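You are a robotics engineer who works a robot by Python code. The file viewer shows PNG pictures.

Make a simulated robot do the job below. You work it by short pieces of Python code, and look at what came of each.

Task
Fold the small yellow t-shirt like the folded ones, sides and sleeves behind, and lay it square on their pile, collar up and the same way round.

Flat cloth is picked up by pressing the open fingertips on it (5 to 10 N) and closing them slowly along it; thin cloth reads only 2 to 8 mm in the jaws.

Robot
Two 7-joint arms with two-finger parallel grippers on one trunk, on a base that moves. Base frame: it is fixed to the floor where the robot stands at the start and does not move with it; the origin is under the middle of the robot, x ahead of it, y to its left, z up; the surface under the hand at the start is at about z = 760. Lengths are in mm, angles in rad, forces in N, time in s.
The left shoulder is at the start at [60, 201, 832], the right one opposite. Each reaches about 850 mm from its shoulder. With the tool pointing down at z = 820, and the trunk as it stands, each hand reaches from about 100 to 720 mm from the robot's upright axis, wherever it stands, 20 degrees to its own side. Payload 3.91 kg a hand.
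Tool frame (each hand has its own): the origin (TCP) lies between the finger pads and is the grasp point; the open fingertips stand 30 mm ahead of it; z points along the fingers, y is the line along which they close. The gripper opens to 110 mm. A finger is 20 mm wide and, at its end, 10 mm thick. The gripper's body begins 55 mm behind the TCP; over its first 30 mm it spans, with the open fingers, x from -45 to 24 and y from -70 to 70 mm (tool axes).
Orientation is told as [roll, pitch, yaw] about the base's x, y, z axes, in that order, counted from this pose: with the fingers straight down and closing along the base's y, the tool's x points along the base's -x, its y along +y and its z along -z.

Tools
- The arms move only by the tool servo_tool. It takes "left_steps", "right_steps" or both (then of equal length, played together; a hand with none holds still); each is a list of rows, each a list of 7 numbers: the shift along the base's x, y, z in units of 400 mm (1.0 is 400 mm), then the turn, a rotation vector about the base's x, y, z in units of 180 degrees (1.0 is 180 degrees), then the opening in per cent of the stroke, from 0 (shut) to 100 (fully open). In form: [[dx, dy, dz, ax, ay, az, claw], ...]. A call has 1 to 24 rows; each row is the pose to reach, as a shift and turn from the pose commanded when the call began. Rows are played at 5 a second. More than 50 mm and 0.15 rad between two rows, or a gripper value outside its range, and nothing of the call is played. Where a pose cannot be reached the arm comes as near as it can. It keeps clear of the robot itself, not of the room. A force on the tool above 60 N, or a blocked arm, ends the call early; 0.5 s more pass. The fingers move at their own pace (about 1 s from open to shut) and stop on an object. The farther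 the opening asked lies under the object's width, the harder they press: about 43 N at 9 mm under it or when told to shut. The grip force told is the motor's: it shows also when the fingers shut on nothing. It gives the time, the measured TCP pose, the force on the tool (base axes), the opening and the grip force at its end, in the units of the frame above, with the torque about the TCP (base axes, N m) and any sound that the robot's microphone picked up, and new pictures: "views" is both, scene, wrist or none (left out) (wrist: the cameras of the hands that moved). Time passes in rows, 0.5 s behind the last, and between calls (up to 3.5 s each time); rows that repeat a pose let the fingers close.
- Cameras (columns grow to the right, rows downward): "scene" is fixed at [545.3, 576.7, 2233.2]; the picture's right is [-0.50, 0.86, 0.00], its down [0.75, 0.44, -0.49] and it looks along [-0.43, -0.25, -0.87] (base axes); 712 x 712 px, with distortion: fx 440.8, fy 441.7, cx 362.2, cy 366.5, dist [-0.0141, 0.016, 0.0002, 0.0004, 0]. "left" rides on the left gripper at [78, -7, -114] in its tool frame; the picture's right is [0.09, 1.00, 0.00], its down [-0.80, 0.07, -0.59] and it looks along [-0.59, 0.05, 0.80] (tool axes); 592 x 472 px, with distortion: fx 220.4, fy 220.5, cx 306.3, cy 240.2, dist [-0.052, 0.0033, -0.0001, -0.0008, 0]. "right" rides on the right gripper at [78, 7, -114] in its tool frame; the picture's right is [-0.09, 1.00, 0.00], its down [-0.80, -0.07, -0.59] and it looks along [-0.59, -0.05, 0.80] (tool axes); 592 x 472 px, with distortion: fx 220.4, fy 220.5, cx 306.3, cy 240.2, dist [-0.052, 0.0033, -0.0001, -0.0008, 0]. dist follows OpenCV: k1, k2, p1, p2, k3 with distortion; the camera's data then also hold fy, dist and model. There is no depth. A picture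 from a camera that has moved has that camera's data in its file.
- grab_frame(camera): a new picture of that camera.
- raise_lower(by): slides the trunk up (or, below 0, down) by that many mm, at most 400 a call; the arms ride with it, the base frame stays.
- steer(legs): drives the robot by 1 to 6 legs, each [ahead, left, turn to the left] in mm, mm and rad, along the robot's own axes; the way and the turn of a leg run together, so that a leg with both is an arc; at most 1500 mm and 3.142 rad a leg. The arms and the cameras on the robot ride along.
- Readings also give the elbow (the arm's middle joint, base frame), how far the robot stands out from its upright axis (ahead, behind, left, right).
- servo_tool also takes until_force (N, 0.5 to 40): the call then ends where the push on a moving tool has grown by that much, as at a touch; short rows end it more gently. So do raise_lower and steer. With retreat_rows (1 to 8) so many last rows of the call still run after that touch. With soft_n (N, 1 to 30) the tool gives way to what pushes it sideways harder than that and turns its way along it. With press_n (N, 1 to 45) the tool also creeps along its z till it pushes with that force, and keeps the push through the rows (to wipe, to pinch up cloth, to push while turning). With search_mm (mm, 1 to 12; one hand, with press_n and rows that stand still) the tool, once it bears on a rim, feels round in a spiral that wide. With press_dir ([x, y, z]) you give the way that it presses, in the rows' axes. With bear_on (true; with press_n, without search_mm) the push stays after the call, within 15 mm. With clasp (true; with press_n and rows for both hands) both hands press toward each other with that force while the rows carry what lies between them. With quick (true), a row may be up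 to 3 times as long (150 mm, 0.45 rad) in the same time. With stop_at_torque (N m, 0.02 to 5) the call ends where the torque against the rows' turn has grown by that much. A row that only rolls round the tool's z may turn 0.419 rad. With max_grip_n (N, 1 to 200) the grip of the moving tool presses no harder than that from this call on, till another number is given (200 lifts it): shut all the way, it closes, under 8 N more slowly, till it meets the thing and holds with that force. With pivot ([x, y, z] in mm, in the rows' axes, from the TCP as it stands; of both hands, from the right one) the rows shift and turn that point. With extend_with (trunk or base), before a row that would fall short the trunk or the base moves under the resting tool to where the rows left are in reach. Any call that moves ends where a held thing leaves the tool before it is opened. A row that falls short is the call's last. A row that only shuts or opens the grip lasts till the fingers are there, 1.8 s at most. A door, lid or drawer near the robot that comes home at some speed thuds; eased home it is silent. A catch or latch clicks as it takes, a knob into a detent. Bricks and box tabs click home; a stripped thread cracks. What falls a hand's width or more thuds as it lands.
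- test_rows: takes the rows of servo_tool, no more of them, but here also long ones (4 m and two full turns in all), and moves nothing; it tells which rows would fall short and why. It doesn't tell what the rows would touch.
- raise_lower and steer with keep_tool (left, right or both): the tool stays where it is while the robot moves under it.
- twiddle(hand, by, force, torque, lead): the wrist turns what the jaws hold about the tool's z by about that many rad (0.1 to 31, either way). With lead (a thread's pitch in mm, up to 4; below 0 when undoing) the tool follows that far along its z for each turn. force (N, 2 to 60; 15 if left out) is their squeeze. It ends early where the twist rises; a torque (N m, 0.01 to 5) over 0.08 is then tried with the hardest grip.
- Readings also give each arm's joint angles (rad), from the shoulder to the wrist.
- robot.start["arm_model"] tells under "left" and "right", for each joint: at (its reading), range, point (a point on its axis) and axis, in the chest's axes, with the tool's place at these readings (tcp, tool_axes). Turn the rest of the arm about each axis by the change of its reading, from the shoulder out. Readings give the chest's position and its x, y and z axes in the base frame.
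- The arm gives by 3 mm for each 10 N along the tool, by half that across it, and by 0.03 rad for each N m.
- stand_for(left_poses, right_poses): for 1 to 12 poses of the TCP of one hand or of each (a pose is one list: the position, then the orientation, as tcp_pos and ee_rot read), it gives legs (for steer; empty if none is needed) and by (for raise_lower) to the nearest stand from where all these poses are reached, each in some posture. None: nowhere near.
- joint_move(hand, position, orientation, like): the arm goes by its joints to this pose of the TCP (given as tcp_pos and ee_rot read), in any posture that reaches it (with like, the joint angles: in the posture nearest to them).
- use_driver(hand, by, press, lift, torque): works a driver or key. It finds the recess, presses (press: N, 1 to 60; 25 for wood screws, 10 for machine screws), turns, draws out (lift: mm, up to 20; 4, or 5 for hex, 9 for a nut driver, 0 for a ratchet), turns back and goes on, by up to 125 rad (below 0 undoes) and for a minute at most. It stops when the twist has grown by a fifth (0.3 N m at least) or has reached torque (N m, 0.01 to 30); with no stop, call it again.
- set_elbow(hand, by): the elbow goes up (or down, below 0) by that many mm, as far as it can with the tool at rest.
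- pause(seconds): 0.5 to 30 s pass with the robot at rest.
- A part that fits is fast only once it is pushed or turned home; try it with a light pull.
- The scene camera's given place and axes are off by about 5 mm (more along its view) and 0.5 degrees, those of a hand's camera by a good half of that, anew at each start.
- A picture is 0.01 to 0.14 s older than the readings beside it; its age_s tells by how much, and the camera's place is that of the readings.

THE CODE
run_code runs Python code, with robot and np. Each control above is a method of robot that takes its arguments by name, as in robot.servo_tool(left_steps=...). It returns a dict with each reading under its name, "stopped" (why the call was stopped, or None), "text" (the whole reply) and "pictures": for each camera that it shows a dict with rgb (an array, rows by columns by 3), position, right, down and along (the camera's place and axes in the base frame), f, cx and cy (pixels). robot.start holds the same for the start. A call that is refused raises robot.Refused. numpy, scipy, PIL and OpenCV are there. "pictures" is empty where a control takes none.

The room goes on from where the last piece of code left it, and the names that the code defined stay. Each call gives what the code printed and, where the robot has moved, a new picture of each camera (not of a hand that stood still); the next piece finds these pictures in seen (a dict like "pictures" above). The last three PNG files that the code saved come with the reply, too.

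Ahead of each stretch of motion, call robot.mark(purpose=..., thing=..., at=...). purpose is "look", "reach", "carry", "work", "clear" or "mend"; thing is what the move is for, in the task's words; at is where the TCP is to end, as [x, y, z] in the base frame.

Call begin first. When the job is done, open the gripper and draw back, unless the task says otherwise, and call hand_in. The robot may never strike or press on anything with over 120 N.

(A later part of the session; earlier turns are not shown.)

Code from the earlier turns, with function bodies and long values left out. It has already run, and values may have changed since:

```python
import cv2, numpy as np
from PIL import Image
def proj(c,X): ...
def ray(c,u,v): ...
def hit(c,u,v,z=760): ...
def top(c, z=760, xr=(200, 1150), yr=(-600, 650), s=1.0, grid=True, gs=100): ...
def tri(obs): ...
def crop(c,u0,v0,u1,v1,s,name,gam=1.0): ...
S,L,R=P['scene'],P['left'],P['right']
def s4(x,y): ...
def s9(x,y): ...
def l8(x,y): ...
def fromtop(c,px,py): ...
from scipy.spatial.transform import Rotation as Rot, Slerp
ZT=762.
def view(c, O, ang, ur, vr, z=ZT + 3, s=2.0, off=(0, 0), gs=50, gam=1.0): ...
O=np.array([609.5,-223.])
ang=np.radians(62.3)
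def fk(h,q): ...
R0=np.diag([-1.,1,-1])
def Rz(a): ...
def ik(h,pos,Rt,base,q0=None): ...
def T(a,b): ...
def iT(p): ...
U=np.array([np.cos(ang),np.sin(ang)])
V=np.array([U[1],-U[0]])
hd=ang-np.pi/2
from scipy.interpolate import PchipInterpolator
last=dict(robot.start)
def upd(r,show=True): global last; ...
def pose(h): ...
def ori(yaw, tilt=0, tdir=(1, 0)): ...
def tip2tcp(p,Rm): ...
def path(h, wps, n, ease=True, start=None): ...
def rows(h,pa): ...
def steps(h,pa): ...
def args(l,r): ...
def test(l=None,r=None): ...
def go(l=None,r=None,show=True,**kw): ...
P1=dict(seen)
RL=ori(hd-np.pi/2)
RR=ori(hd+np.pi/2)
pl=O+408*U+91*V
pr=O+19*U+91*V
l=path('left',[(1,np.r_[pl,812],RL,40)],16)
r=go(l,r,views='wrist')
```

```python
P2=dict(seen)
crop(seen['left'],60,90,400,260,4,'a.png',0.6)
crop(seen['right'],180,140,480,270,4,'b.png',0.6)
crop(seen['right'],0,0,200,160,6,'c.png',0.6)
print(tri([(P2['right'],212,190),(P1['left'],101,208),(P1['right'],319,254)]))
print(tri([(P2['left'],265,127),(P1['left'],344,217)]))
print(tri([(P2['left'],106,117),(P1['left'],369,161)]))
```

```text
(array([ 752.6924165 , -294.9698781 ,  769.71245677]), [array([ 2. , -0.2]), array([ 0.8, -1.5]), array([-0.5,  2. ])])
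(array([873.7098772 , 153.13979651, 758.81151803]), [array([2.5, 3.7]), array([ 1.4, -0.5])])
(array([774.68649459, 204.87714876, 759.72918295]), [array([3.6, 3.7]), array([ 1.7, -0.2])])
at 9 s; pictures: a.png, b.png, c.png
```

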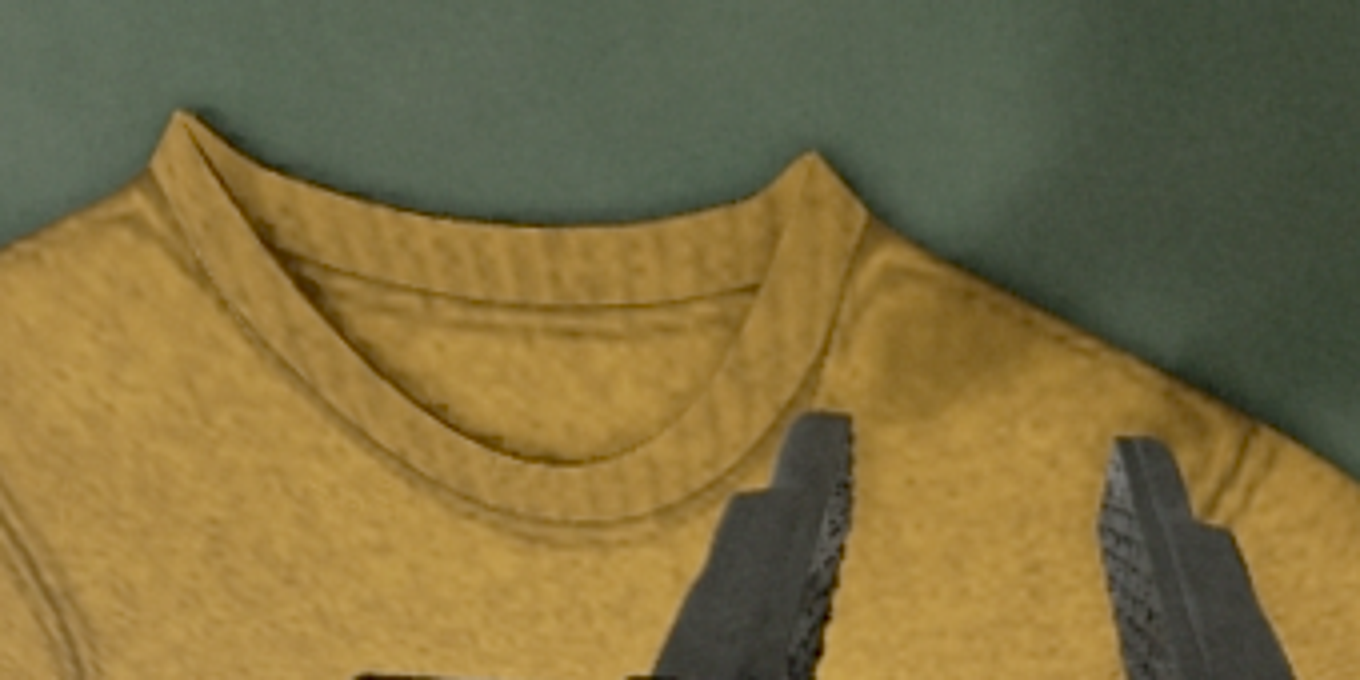

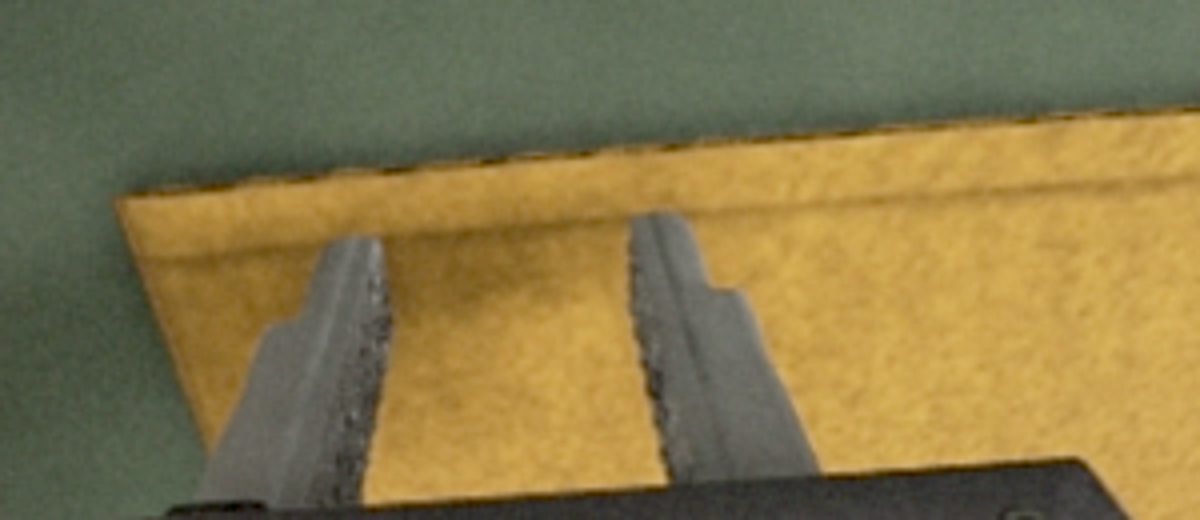

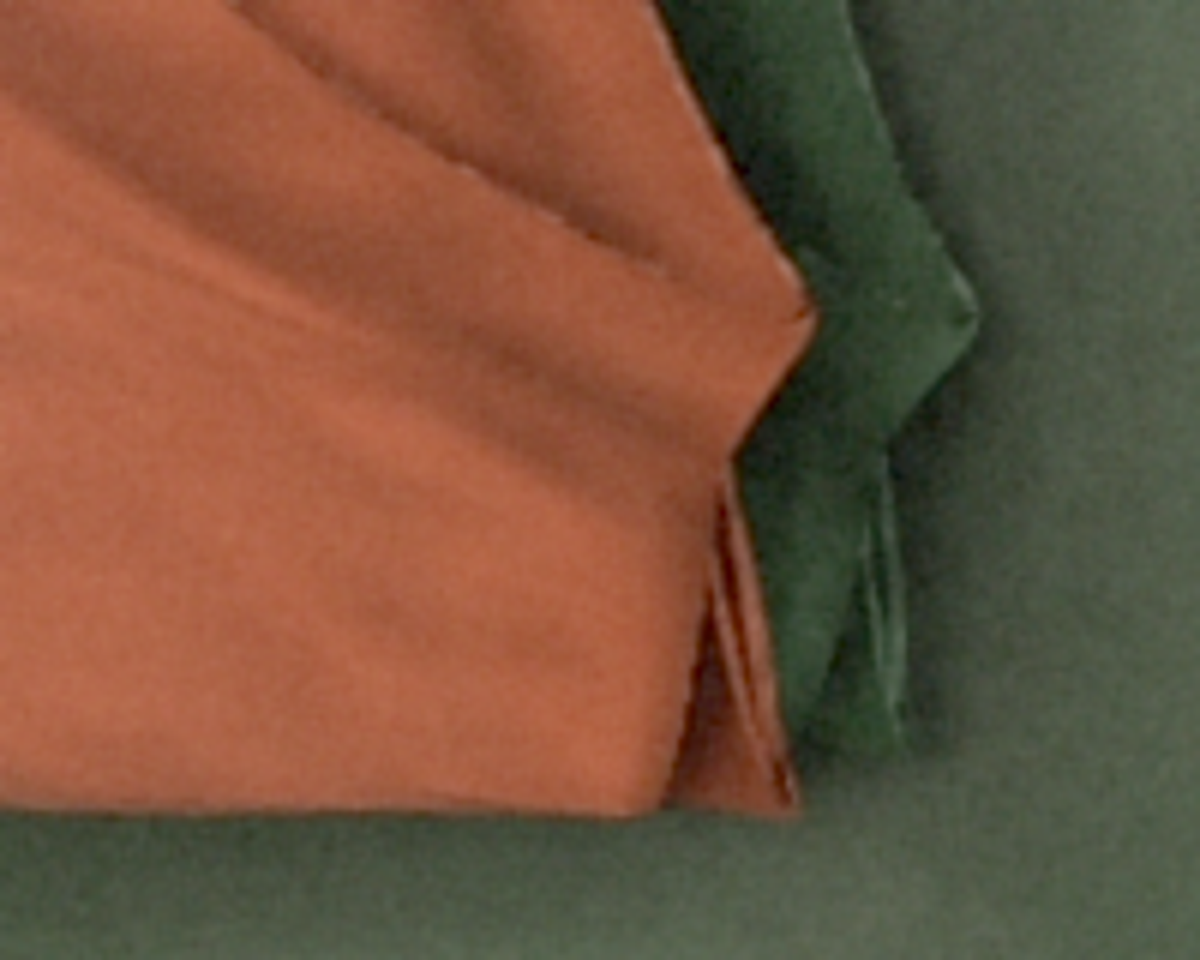

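```python
pl=O+412*U+91*V; pr=O+21*U+91*V
l=path('left',[(1,np.r_[pl,797],RL,40)],3); r=path('right',[(1,np.r_[pr,797],RR,40)],3)
r=go(l,r,until_force=3)
def hold(h,ops):
    p,R_=pose(h); return [(p,R_,o) for o in ops]
ops=[40]*5
r=go(hold('left',ops),hold('right',ops),press_n=8); print(r['text'])
```

```text
t 10.5 stopped None
left [881.4, 99.3, 795.9] [817.5 344.1] rot [0.004, -0.002, -2.056] F [-0.2, -0.1, 0.2] w 43.9 g 0.0 q [0.126, 1.169, 0.225, 0.822, -0.599, 1.206, -1.576]
right [700.1, -246.7, 796.8] [741.3 -39. ] rot [0.004, 0.0, 1.087] F [0.2, 0.0, -0.2] w 43.9 g 0.1 q [0.038, 1.0, 0.211, 1.274, -0.634, 1.011, -0.913]
t 11.6 stopped None
left [881.4, 99.7, 792.2] [817.4 344.5] rot [-0.004, -0.007, -2.054] F [-2.2, 1.3, 9.8] w 43.9 g 0.2 q [0.129, 1.189, 0.227, 0.798, -0.595, 1.216, -1.587]
right [699.9, -246.1, 792.4] [740.9 -38.5] rot [-0.003, -0.002, 1.086] F [0.2, -0.6, 9.2] w 43.9 g 0.0 q [0.038, 1.009, 0.206, 1.276, -0.639, 0.993, -0.906]
clock: 11.6
left_tcp_pos: [881.4, 99.7, 792.2]
left_ee_rot: [-0.004, -0.007, -2.054]
left_force: [-2.2, 1.3, 9.8]
left_mean force: [-0.83, 0.45, 5.23]
left_torque: [0.1, 0.13, -0.03]
left_grip_width: 43.9
left_grasp_force: 0.2
left_joint angles: [0.129, 1.189, 0.227, 0.798, -0.595, 1.216, -1.587]
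left_elbow: [621.0, 234.0, 1107.0]
right_tcp_pos: [699.9, -246.1, 792.4]
right_ee_rot: [-0.003, -0.002, 1.086]
right_force: [0.2, -0.6, 9.2]
right_mean force: [0.11, -0.16, 5.07]
right_torque: [0.03, 0.11, 0.01]
right_grip_width: 43.9
right_grasp_force: 0.0
right_joint angles: [0.038, 1.009, 0.206, 1.276, -0.639, 0.993, -0.906]
right_elbow: [439.0, -292.0, 1167.0]
left joints allow a turn about the tool's z of: [1.571, -5.061]
right joints allow a turn about the tool's z of: [4.712, -2.269]
trunk travel left (down, up): [-446.0, 144.0]
robot x, y, heading: [186.3, 69.9, -0.284]
stands out: [720.0, 290.0, 350.0, 350.0]
chest position: [186.5, 67.7, 1002.0]
chest axes: [[0.9592, -0.2826, -0.0016], [0.2826, 0.9592, -0.0001], [0.0015, -0.0004, 1.0]]
at 12 s; pictures: scene, right, left
```

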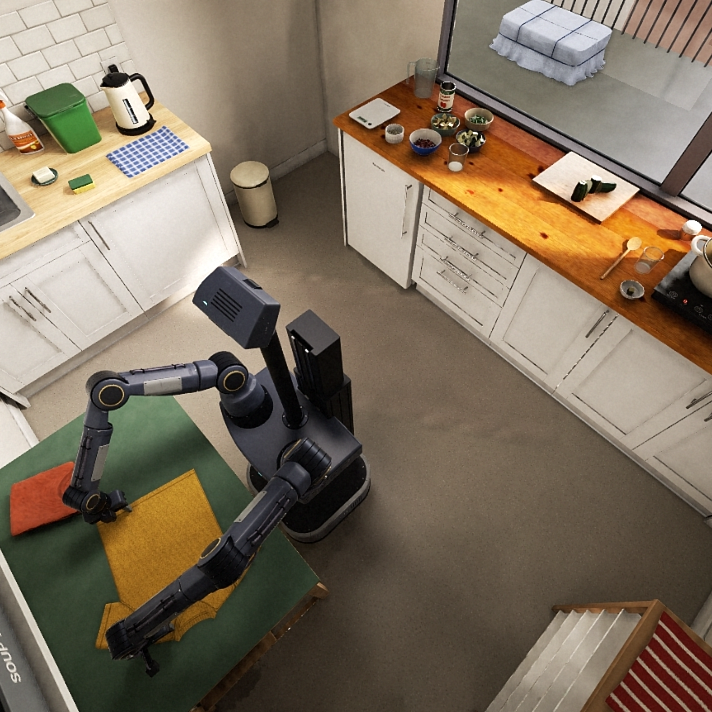

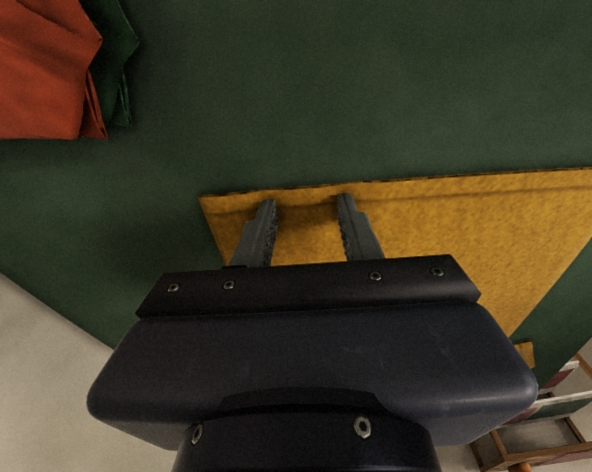

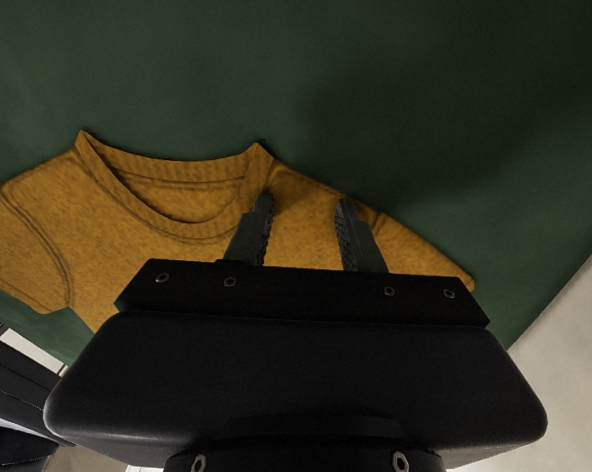

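```python
ops=[36,32,28,24,20,16,12,8,4,0,0]
r=go(hold('left',ops),hold('right',ops),press_n=8,views='wrist')
crop(r['pictures']['left'],200,120,420,280,5,'a.png',0.6)
crop(r['pictures']['right'],200,120,420,280,5,'b.png',0.6)
```

```text
t 16.4 stopped None
left [880.8, 99.4, 792.5] [816.9 344. ] rot [0.003, -0.005, -2.049] F [-0.9, 0.3, 7.6] w 3.1 g 43.1 q [0.129, 1.178, 0.223, 0.817, -0.595, 1.203, -1.574]
right [700.7, -246.2, 792.6] [741.7 -38.3] rot [-0.007, -0.002, 1.086] F [0.4, -0.2, 8.1] w 3.2 g 43.0 q [0.037, 1.009, 0.204, 1.276, -0.639, 0.991, -0.906]
at 16 s; pictures: scene, right, left, a.png, b.png
```

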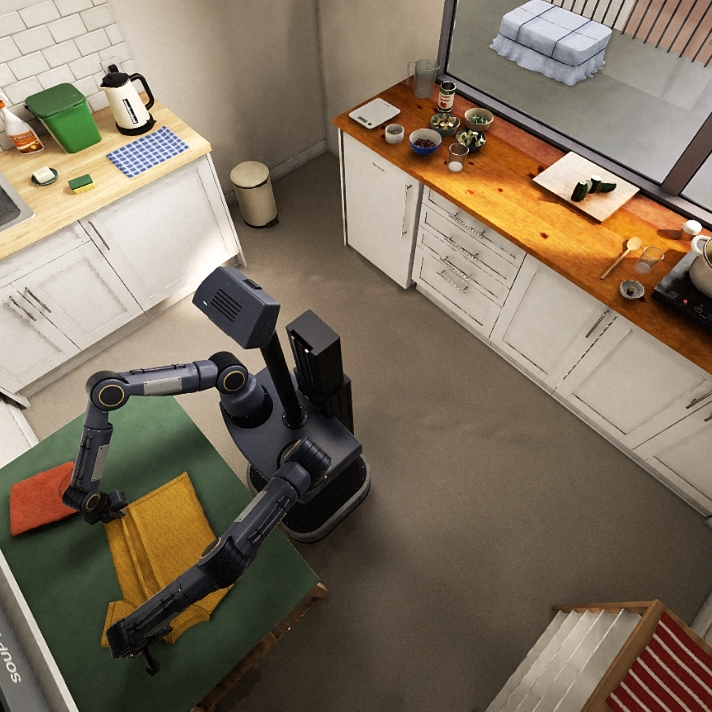

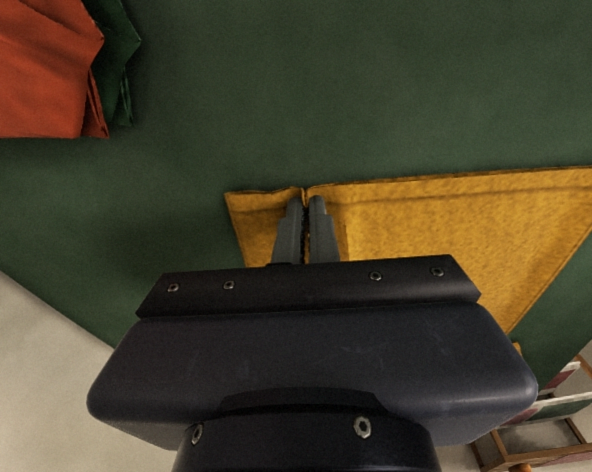

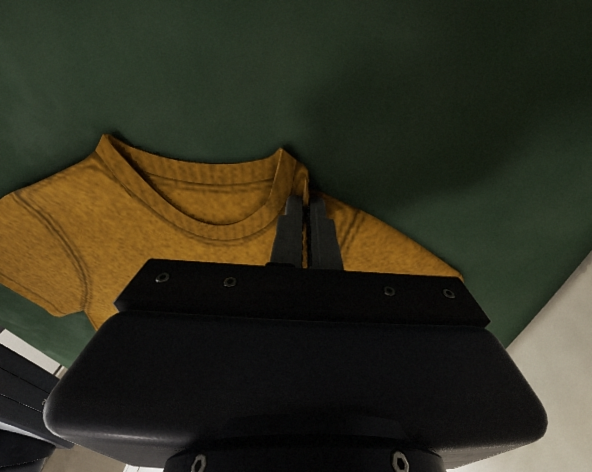

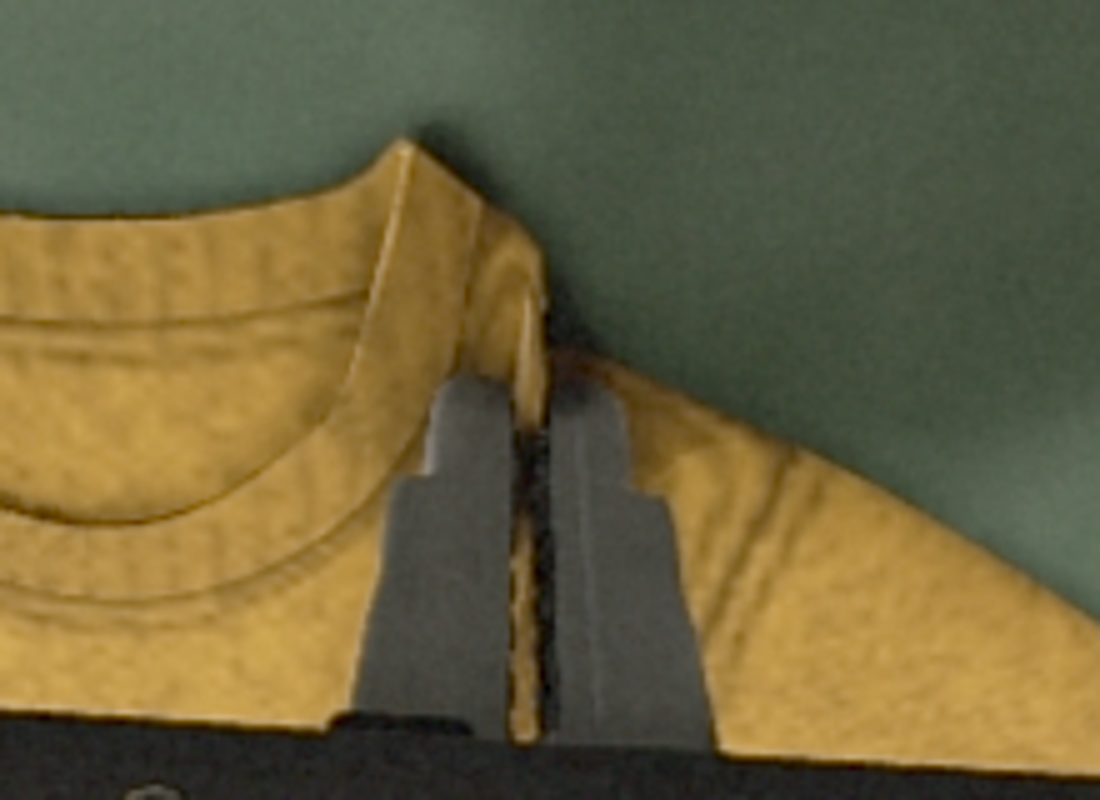

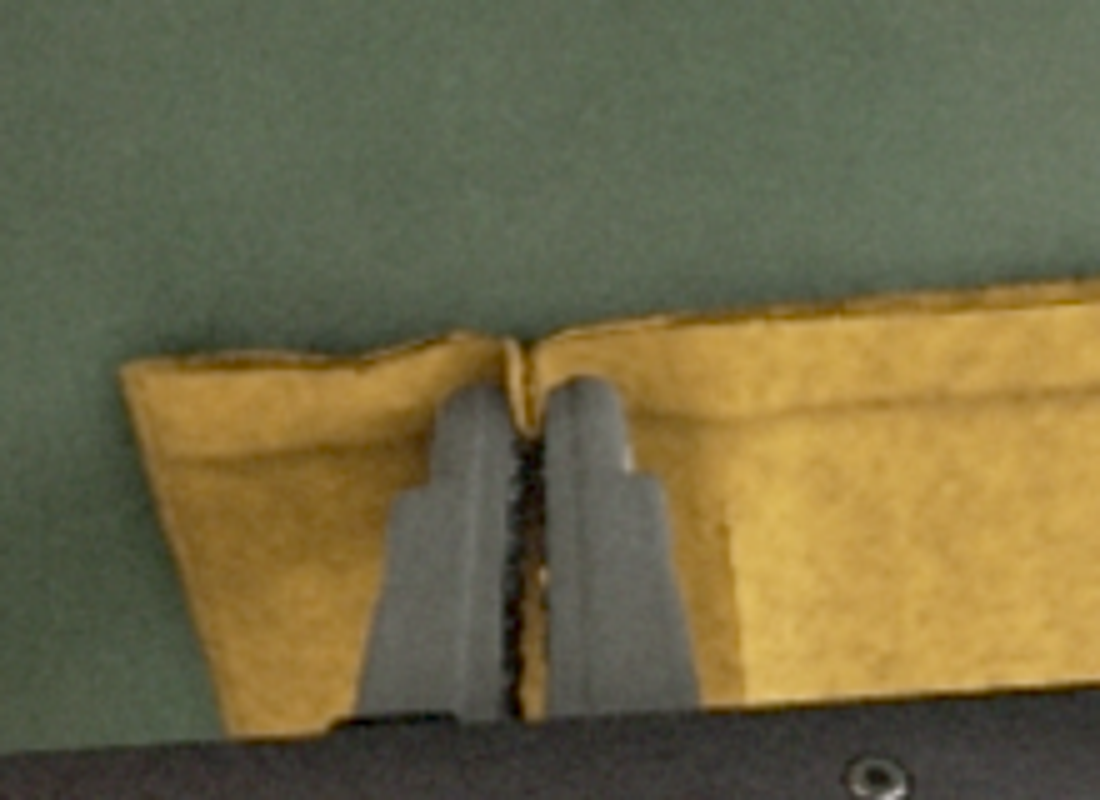

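```python
def tips(h):
    p,R_=pose(h); return p+30*R_[:,2]
sep=np.linalg.norm(tips('left')-tips('right'))+2; print(sep)
TA=np.radians(-16.4)
def pair(a,b,hh,uang,tilt,sep,op=0):
    # fingertips' middle at table (a,b), hh over the table; uang: line from right to left hand, base angle
    u=np.array([np.cos(uang),np.sin(uang)]); v=np.array([u[1],-u[0]]); m=T(a,b); out=[]
    for sg in (1,-1):
        Rm=ori(uang-np.pi/2-sg*np.pi/2,tilt,v)
        out.append((tip2tcp(np.r_[m+sg*sep/2*u,ZT+hh],Rm),Rm,op))
    return out
def both(wps,n,**k):
    return path('left',[(t,*w[0]) for t,w in wps],n,**k),path('right',[(t,*w[1]) for t,w in wps],n,**k)
m0=iT((tips('left')+tips('right'))/2); print(m0)
ua=TA+np.radians(88)
l,r=both([(0.2,pair(m0[0]+2,m0[1],70,ang,3,sep)),(0.6,pair(m0[0]+40,140,235,(ang+ua)/2,16,sep)),(1,pair(875,130,368,ua,30,sep))],16)
t=test(l,r)
if 'every row' in t['text']:
    robot.mark(purpose='work',thing='small yellow t-shirt',at=[float(x) for x in l[-1][0]])
    r=go(l,r,views='both')
```

```text
391.50306211217594
[779.4 152.8]
[(np.float64(32.6), 0.047), (np.float64(34.5), 0.047)]
every row is in reach
t 20.9 stopped None
left [923.7, 68.6, 1149.0] [866.7 326.6] rot [0.518, 0.0, -1.897] F [-0.2, -1.0, -0.1] w 3.0 g 43.2 q [-0.129, 0.86, 0.241, 0.428, -0.592, 1.407, -1.501]
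right [798.9, -303.3, 1151.8] [852.  -65.4] rot [-0.522, 0.002, 1.248] F [0.5, 0.7, -0.1] w 3.2 g 43.1 q [-0.162, 0.799, 0.276, 0.574, -0.684, 1.37, -1.319]
at 21 s; pictures: scene, right, left
```

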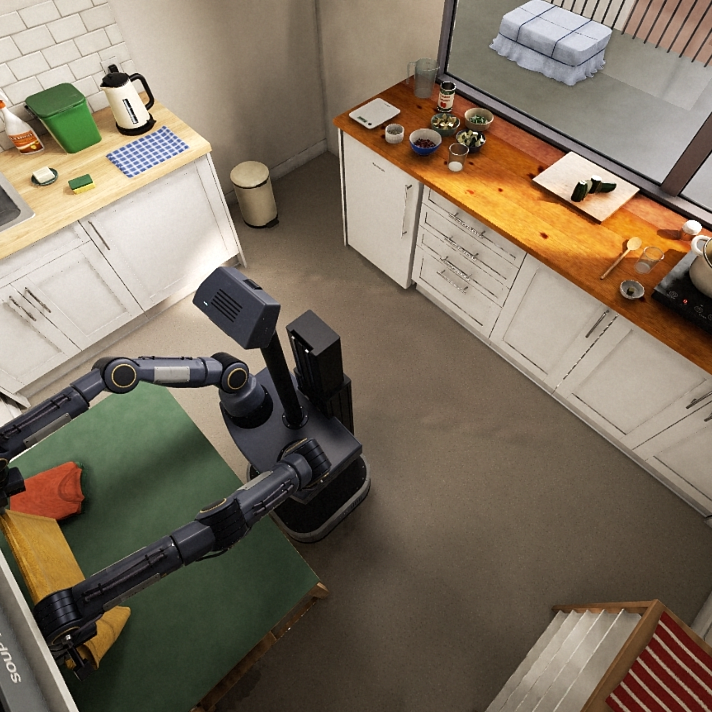

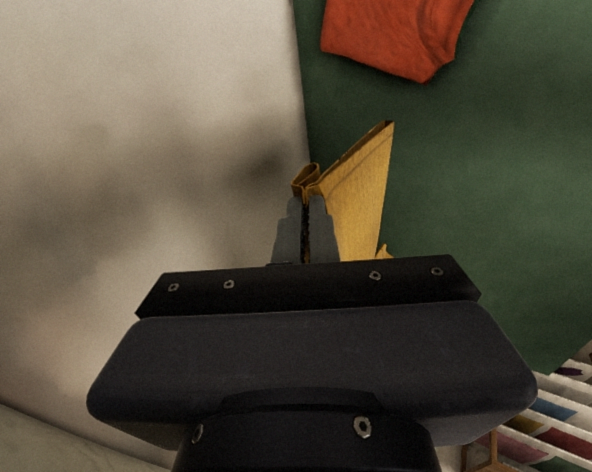

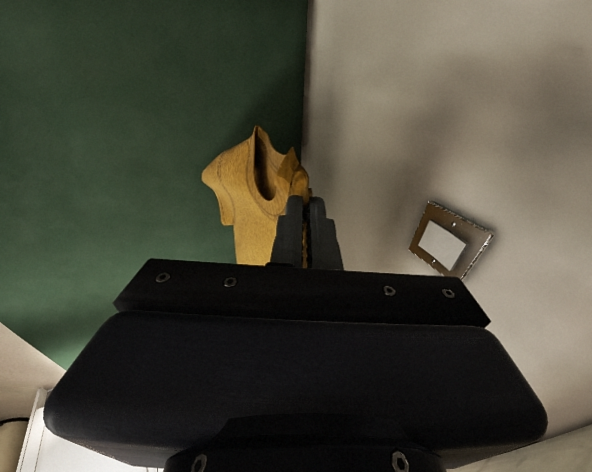

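```python
P3=dict(seen)
crop(seen['left'],170,100,370,280,5,'a.png',0.6)
crop(seen['right'],250,100,450,280,5,'b.png',0.6)
crop(seen['scene'],0,480,180,700,5,'c.png',0.7)
for obs in ([(P3['scene'],130,609),(P3['left'],201,178)],[(P3['left'],201,178),(P3['right'],384,244)]):
    X,e=tri(obs); print(X,iT(X),e)
```

```text
[870.6687208  -19.69668378 768.3331947 ] [840.8 226.9] [array([-0.2, -0.2]), array([-0.2, -0.4])]
[887.27965885 -29.69154027 764.74292729] [859.6 222. ] [array([ 9.4, -0.2]), array([7.2, 1.7])]
at 21 s; pictures: a.png, b.png, c.png
```

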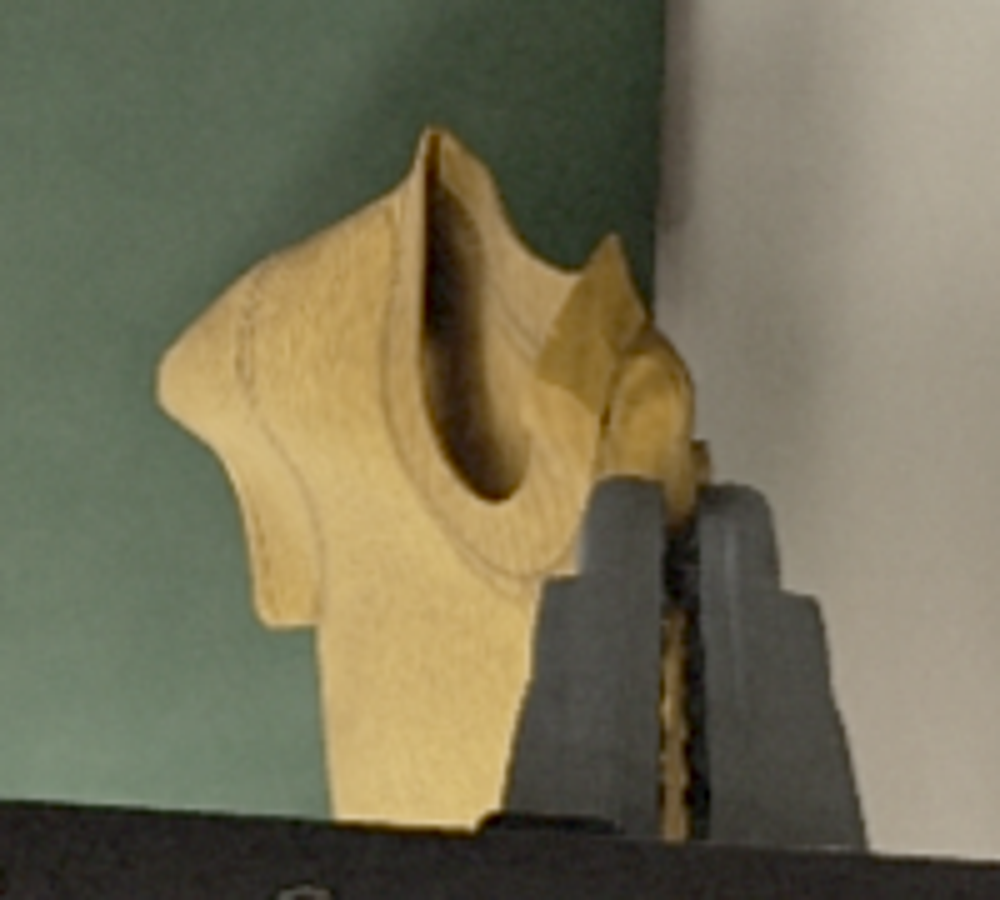

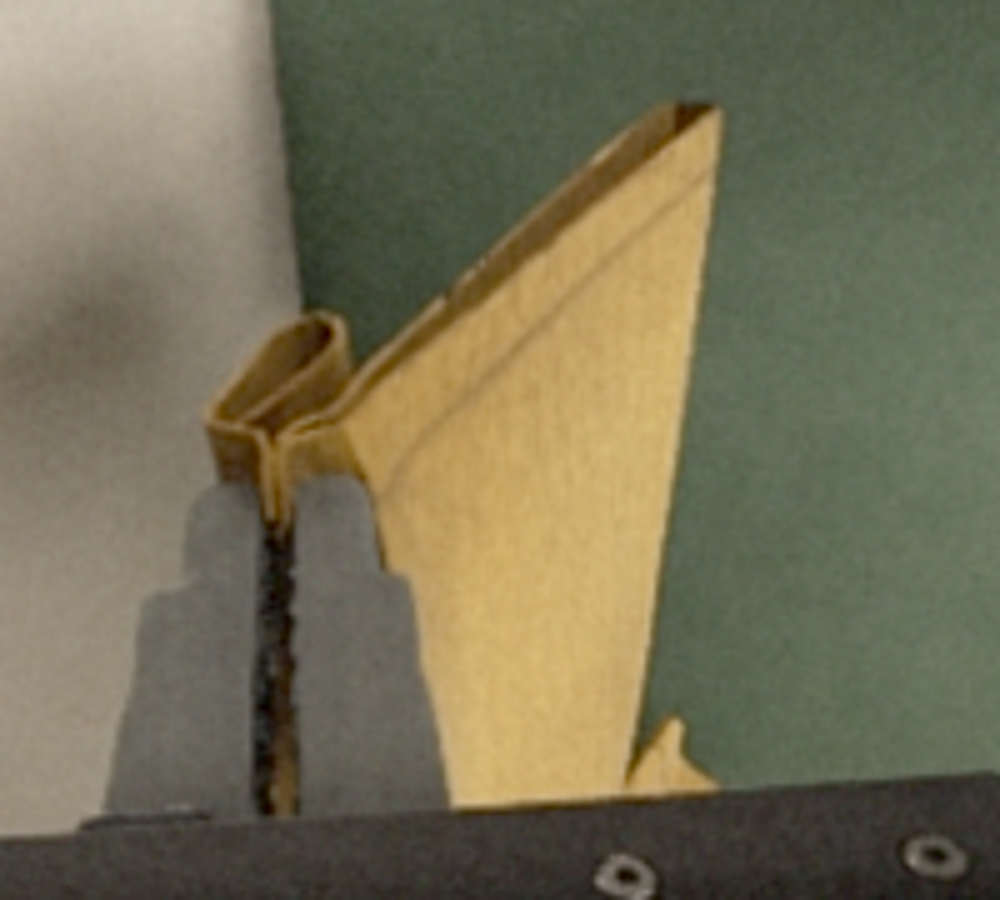

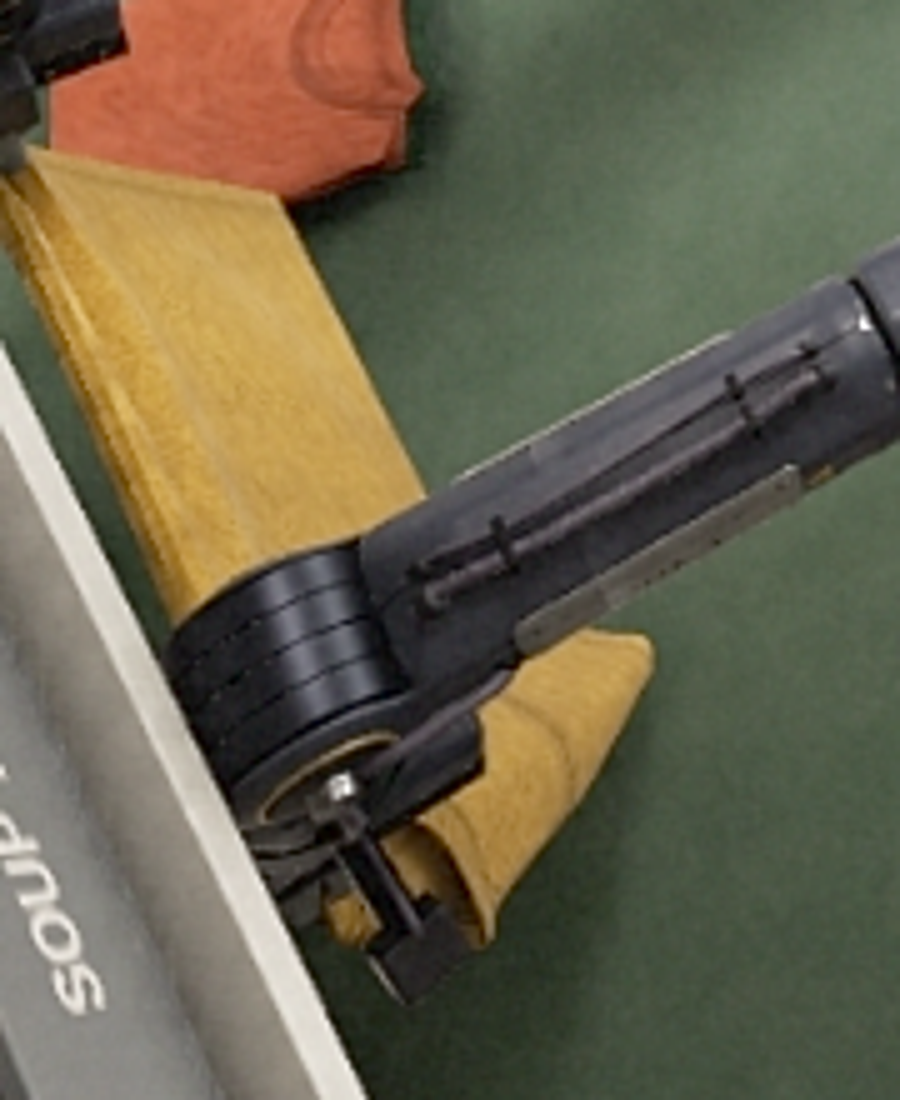

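```python
l,r=both([(0.12,pair(882,130,392,ua,35,sep)),(0.24,pair(852,128,362,ua,33,sep)),(0.62,pair(680,120,185,ua,25,sep)),(1,pair(503,110,13,ua,15,sep))],24,ease=False)
t=test(l,r)
if 'every row' in t['text']:
    robot.mark(purpose='work',thing='small yellow t-shirt',at=[float(x) for x in l[-1][0]])
    r=go(l,r,views='both')
```

```text
[(np.float64(29.5), 0.032), (np.float64(29.5), 0.031)]
every row is in reach
t 22.1 stopped stopped in row 2 (left hand): the arm was blocked (hand on something outside); the commanded pose is now the measured one
left [923.5, 68.3, 1149.4] [866.6 326.3] rot [0.52, 0.002, -1.901] F [0.0, -1.0, -0.2] w 3.0 g 43.1 q [-0.129, 0.867, 0.239, 0.415, -0.59, 1.408, -1.508]
right [799.2, -302.7, 1155.4] [852.1 -64.7] rot [-0.532, 0.002, 1.251] F [0.6, 0.5, -0.8] w 3.2 g 43.1 q [-0.166, 0.805, 0.274, 0.562, -0.684, 1.368, -1.323]
at 23 s; hardest press of base, trunk or arm so far: 48 N; pictures: scene
```

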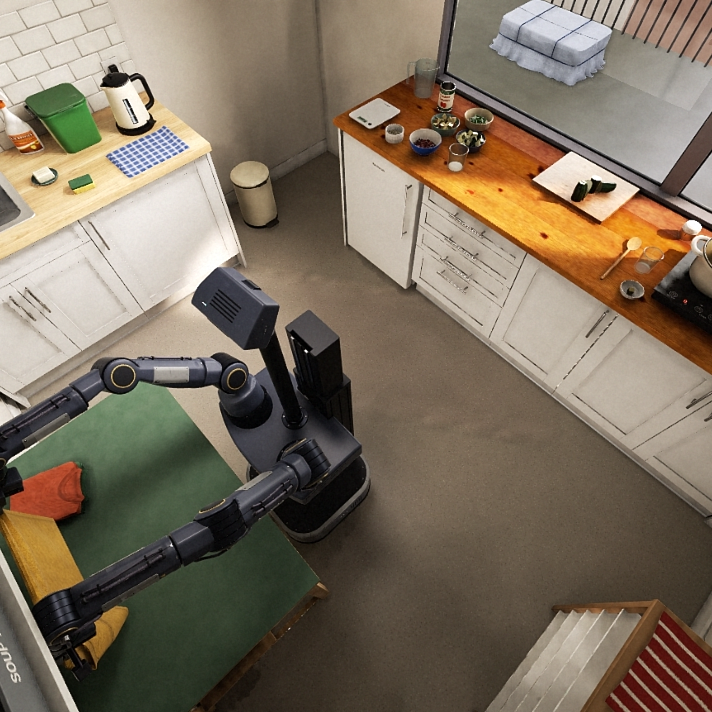

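```python
def links(h):
    q=last[h+'_joint angles']; a,b,pts=fk(h,q); C=np.array(last['chest position']); Ax=np.array(last['chest axes'])
    Rb=Rz(last['robot x, y, heading'][2])
    return [C+Rb@p for p in pts+[a]]
for h in ('left','right'):
    print(h,[(tuple(iT(p)),round(p[2])) for p in links(h)[3:]])
Sn=seen['scene']
for uv in [(2,553),(40,630),(76,705),(0,562),(36,632),(70,706)]:
    print(uv,[(z,tuple(iT(hit(Sn,*uv,z)))) for z in (1300,1380,1420)])
d=np.abs(Sn['rgb'].astype(int)-S['rgb'].astype(int)).sum(2)
a=np.concatenate([S['rgb'][540:712,0:130],Sn['rgb'][540:712,0:130]],1)
Image.fromarray(a).resize((1300,860),Image.BICUBIC).save('a.png')
```

```text
left [((np.float64(471.7), np.float64(363.9)), 1220), ((np.float64(564.6), np.float64(353.7)), 1255), ((np.float64(762.0), np.float64(332.4)), 1329), ((np.float64(796.9), np.float64(331.0)), 1269), ((np.float64(864.3), np.float64(328.5)), 1152)]
right [((np.float64(457.5), np.float64(-125.3)), 1237), ((np.float64(550.1), np.float64(-104.2)), 1267), ((np.float64(746.8), np.float64(-59.4)), 1333), ((np.float64(782.3), np.float64(-60.6)), 1273), ((np.float64(850.9), np.float64(-63.1)), 1156)]
(2, 553) [(1300, (np.float64(800.4), np.float64(141.7))), (1380, (np.float64(762.7), np.float64(190.2))), (1420, (np.float64(743.8), np.float64(214.4)))]
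(40, 630) [(1300, (np.float64(800.6), np.float64(319.4))), (1380, (np.float64(762.8), np.float64(352.7))), (1420, (np.float64(744.0), np.float64(369.3)))]
(76, 705) [(1300, (np.float64(801.2), np.float64(467.5))), (1380, (np.float64(763.4), np.float64(488.1))), (1420, (np.float64(744.5), np.float64(498.3)))]
(0, 562) [(1300, (np.float64(809.4), np.float64(155.4))), (1380, (np.float64(770.9), np.float64(202.7))), (1420, (np.float64(751.7), np.float64(226.3)))]
(36, 632) [(1300, (np.float64(807.0), np.float64(317.5))), (1380, (np.float64(768.7), np.float64(350.9))), (1420, (np.float64(749.6), np.float64(367.6)))]
(70, 706) [(1300, (np.float64(809.0), np.float64(461.8))), (1380, (np.float64(770.6), np.float64(482.8))), (1420, (np.float64(751.3), np.float64(493.3)))]
at 23 s; hardest press of base, trunk or arm so far: 48 N; pictures: a.png
```

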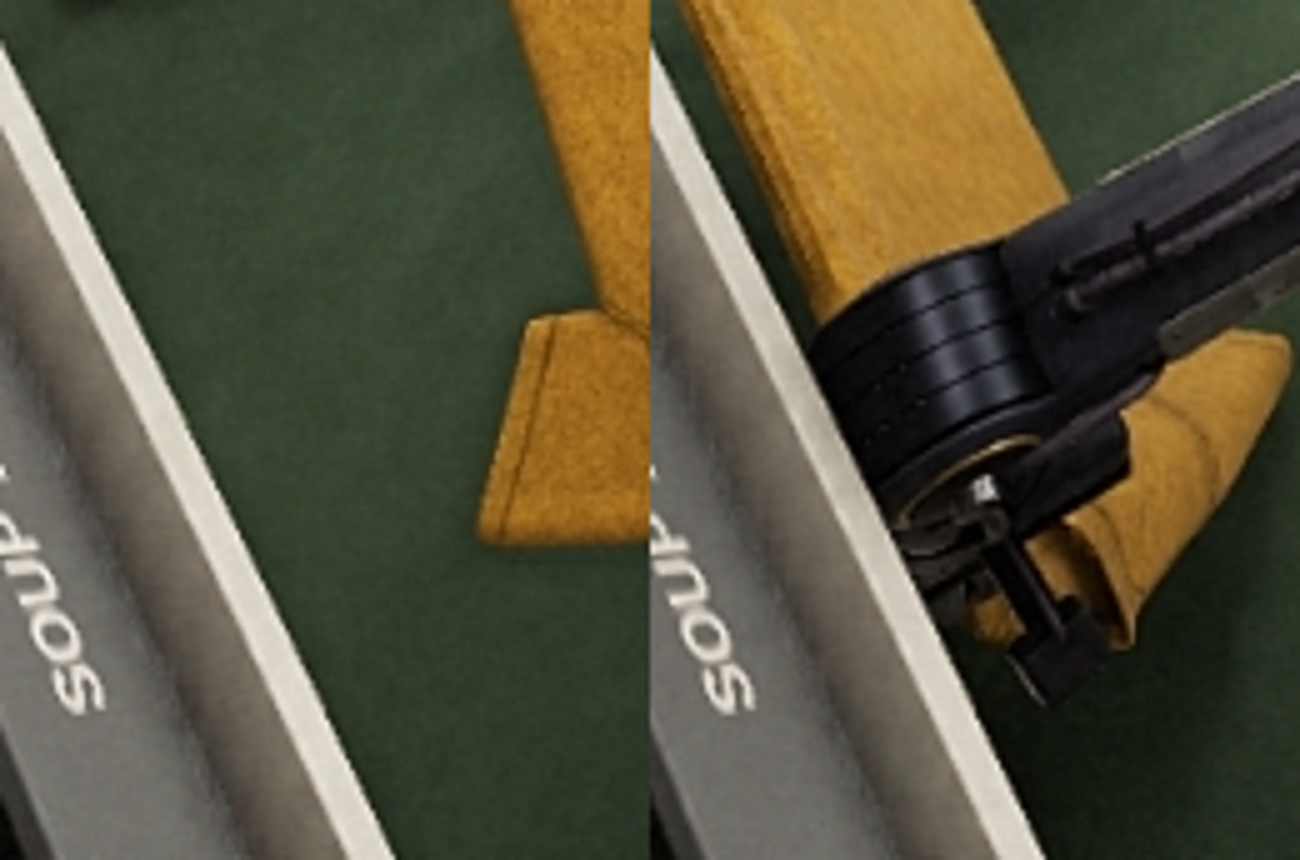

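```python
l,r=both([(0.07,pair(872,130,366,ua,36,sep)),(0.16,pair(872,130,383,ua,46,sep)),(0.28,pair(842,128,360,ua,43,sep)),(0.64,pair(675,120,185,ua,28,sep)),(1,pair(500,110,13,ua,15,sep))],24,ease=False)
print([(round(iT(p-205*R_[:,2])[0]),round((p-205*R_[:,2])[2])) for p,R_,o in [(*pose('left'),0)]+l[:9]])
t=test(l,r)
if 'every row' in t['text']:
    robot.mark(purpose='work',thing='small yellow t-shirt',at=[float(x) for x in l[-1][0]])
    r=go(l,r,views='both')
```

```text
[(765, 1327), (750, 1322), (736, 1316), (722, 1314), (710, 1309), (705, 1306), (696, 1300), (686, 1292), (677, 1283), (665, 1270)]
[(np.float64(30.8), 0.081), (np.float64(30.8), 0.081)]
every row is in reach
t 30.0 stopped None
left [565.8, 151.4, 803.2] [500. 305.] rot [0.262, 0.005, -1.895] F [0.3, -0.8, 0.0] w 2.9 g 43.0 q [-0.304, 0.496, -0.281, 2.429, -1.651, 0.22, 0.042]
right [442.0, -220.2, 803.6] [486.2 -86.4] rot [-0.262, 0.0, 1.251] F [0.7, 0.4, 0.0] w 3.1 g 43.5 q [-0.129, 0.447, -0.143, 2.477, -1.749, 0.29, 0.14]
at 30 s; hardest press of base, trunk or arm so far: 48 N; pictures: scene, right, left
```

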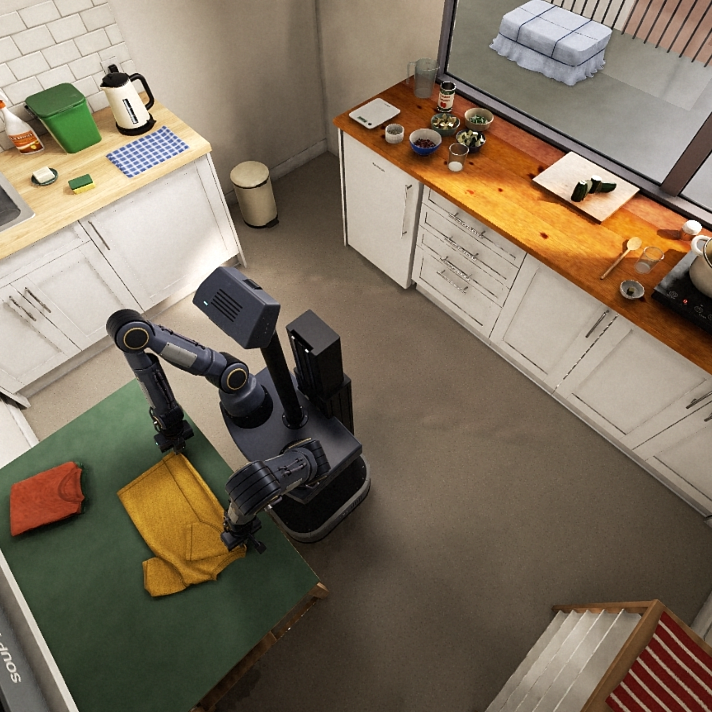

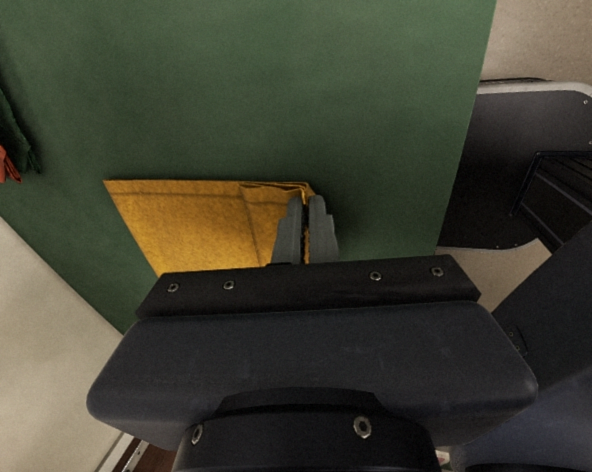

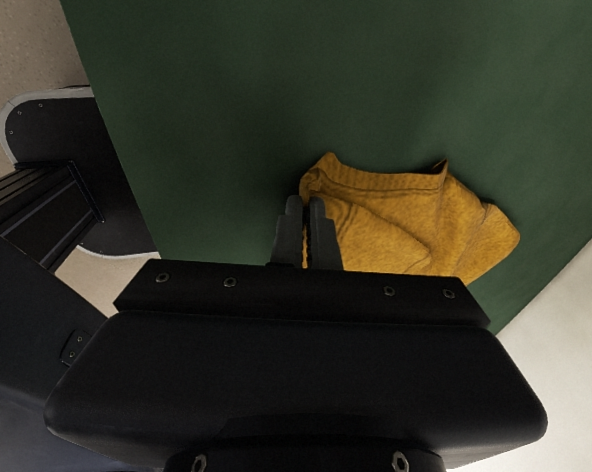

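```python
def avg(cam,n=5):
    fr=[robot.grab_frame(camera=cam)['pictures'][cam] for i in range(n)]
    c=dict(fr[-1]); c['rgb']=np.mean([f['rgb'] for f in fr],0).astype(np.uint8); return c
def tview(c,ar=(420,900),br=(-200,400),z=ZT+4,s=2,off=None,gs=50,gam=0.8):
    if off is None: off=(8,-3) if c['f']>400 else (0,0)
    return view(c,(0,0),TA+np.pi/2,br,ar,z=z,s=s,off=off,gs=gs,gam=gam)
Sn=avg('scene')
Image.fromarray(tview(Sn)).save('a.png')
crop(seen['left'],270,130,540,290,5,'b.png',0.6)
crop(seen['right'],90,150,360,290,5,'c.png',0.6)
```

```text
at 30 s; hardest press of base, trunk or arm so far: 48 N; pictures: a.png, b.png, c.png
```

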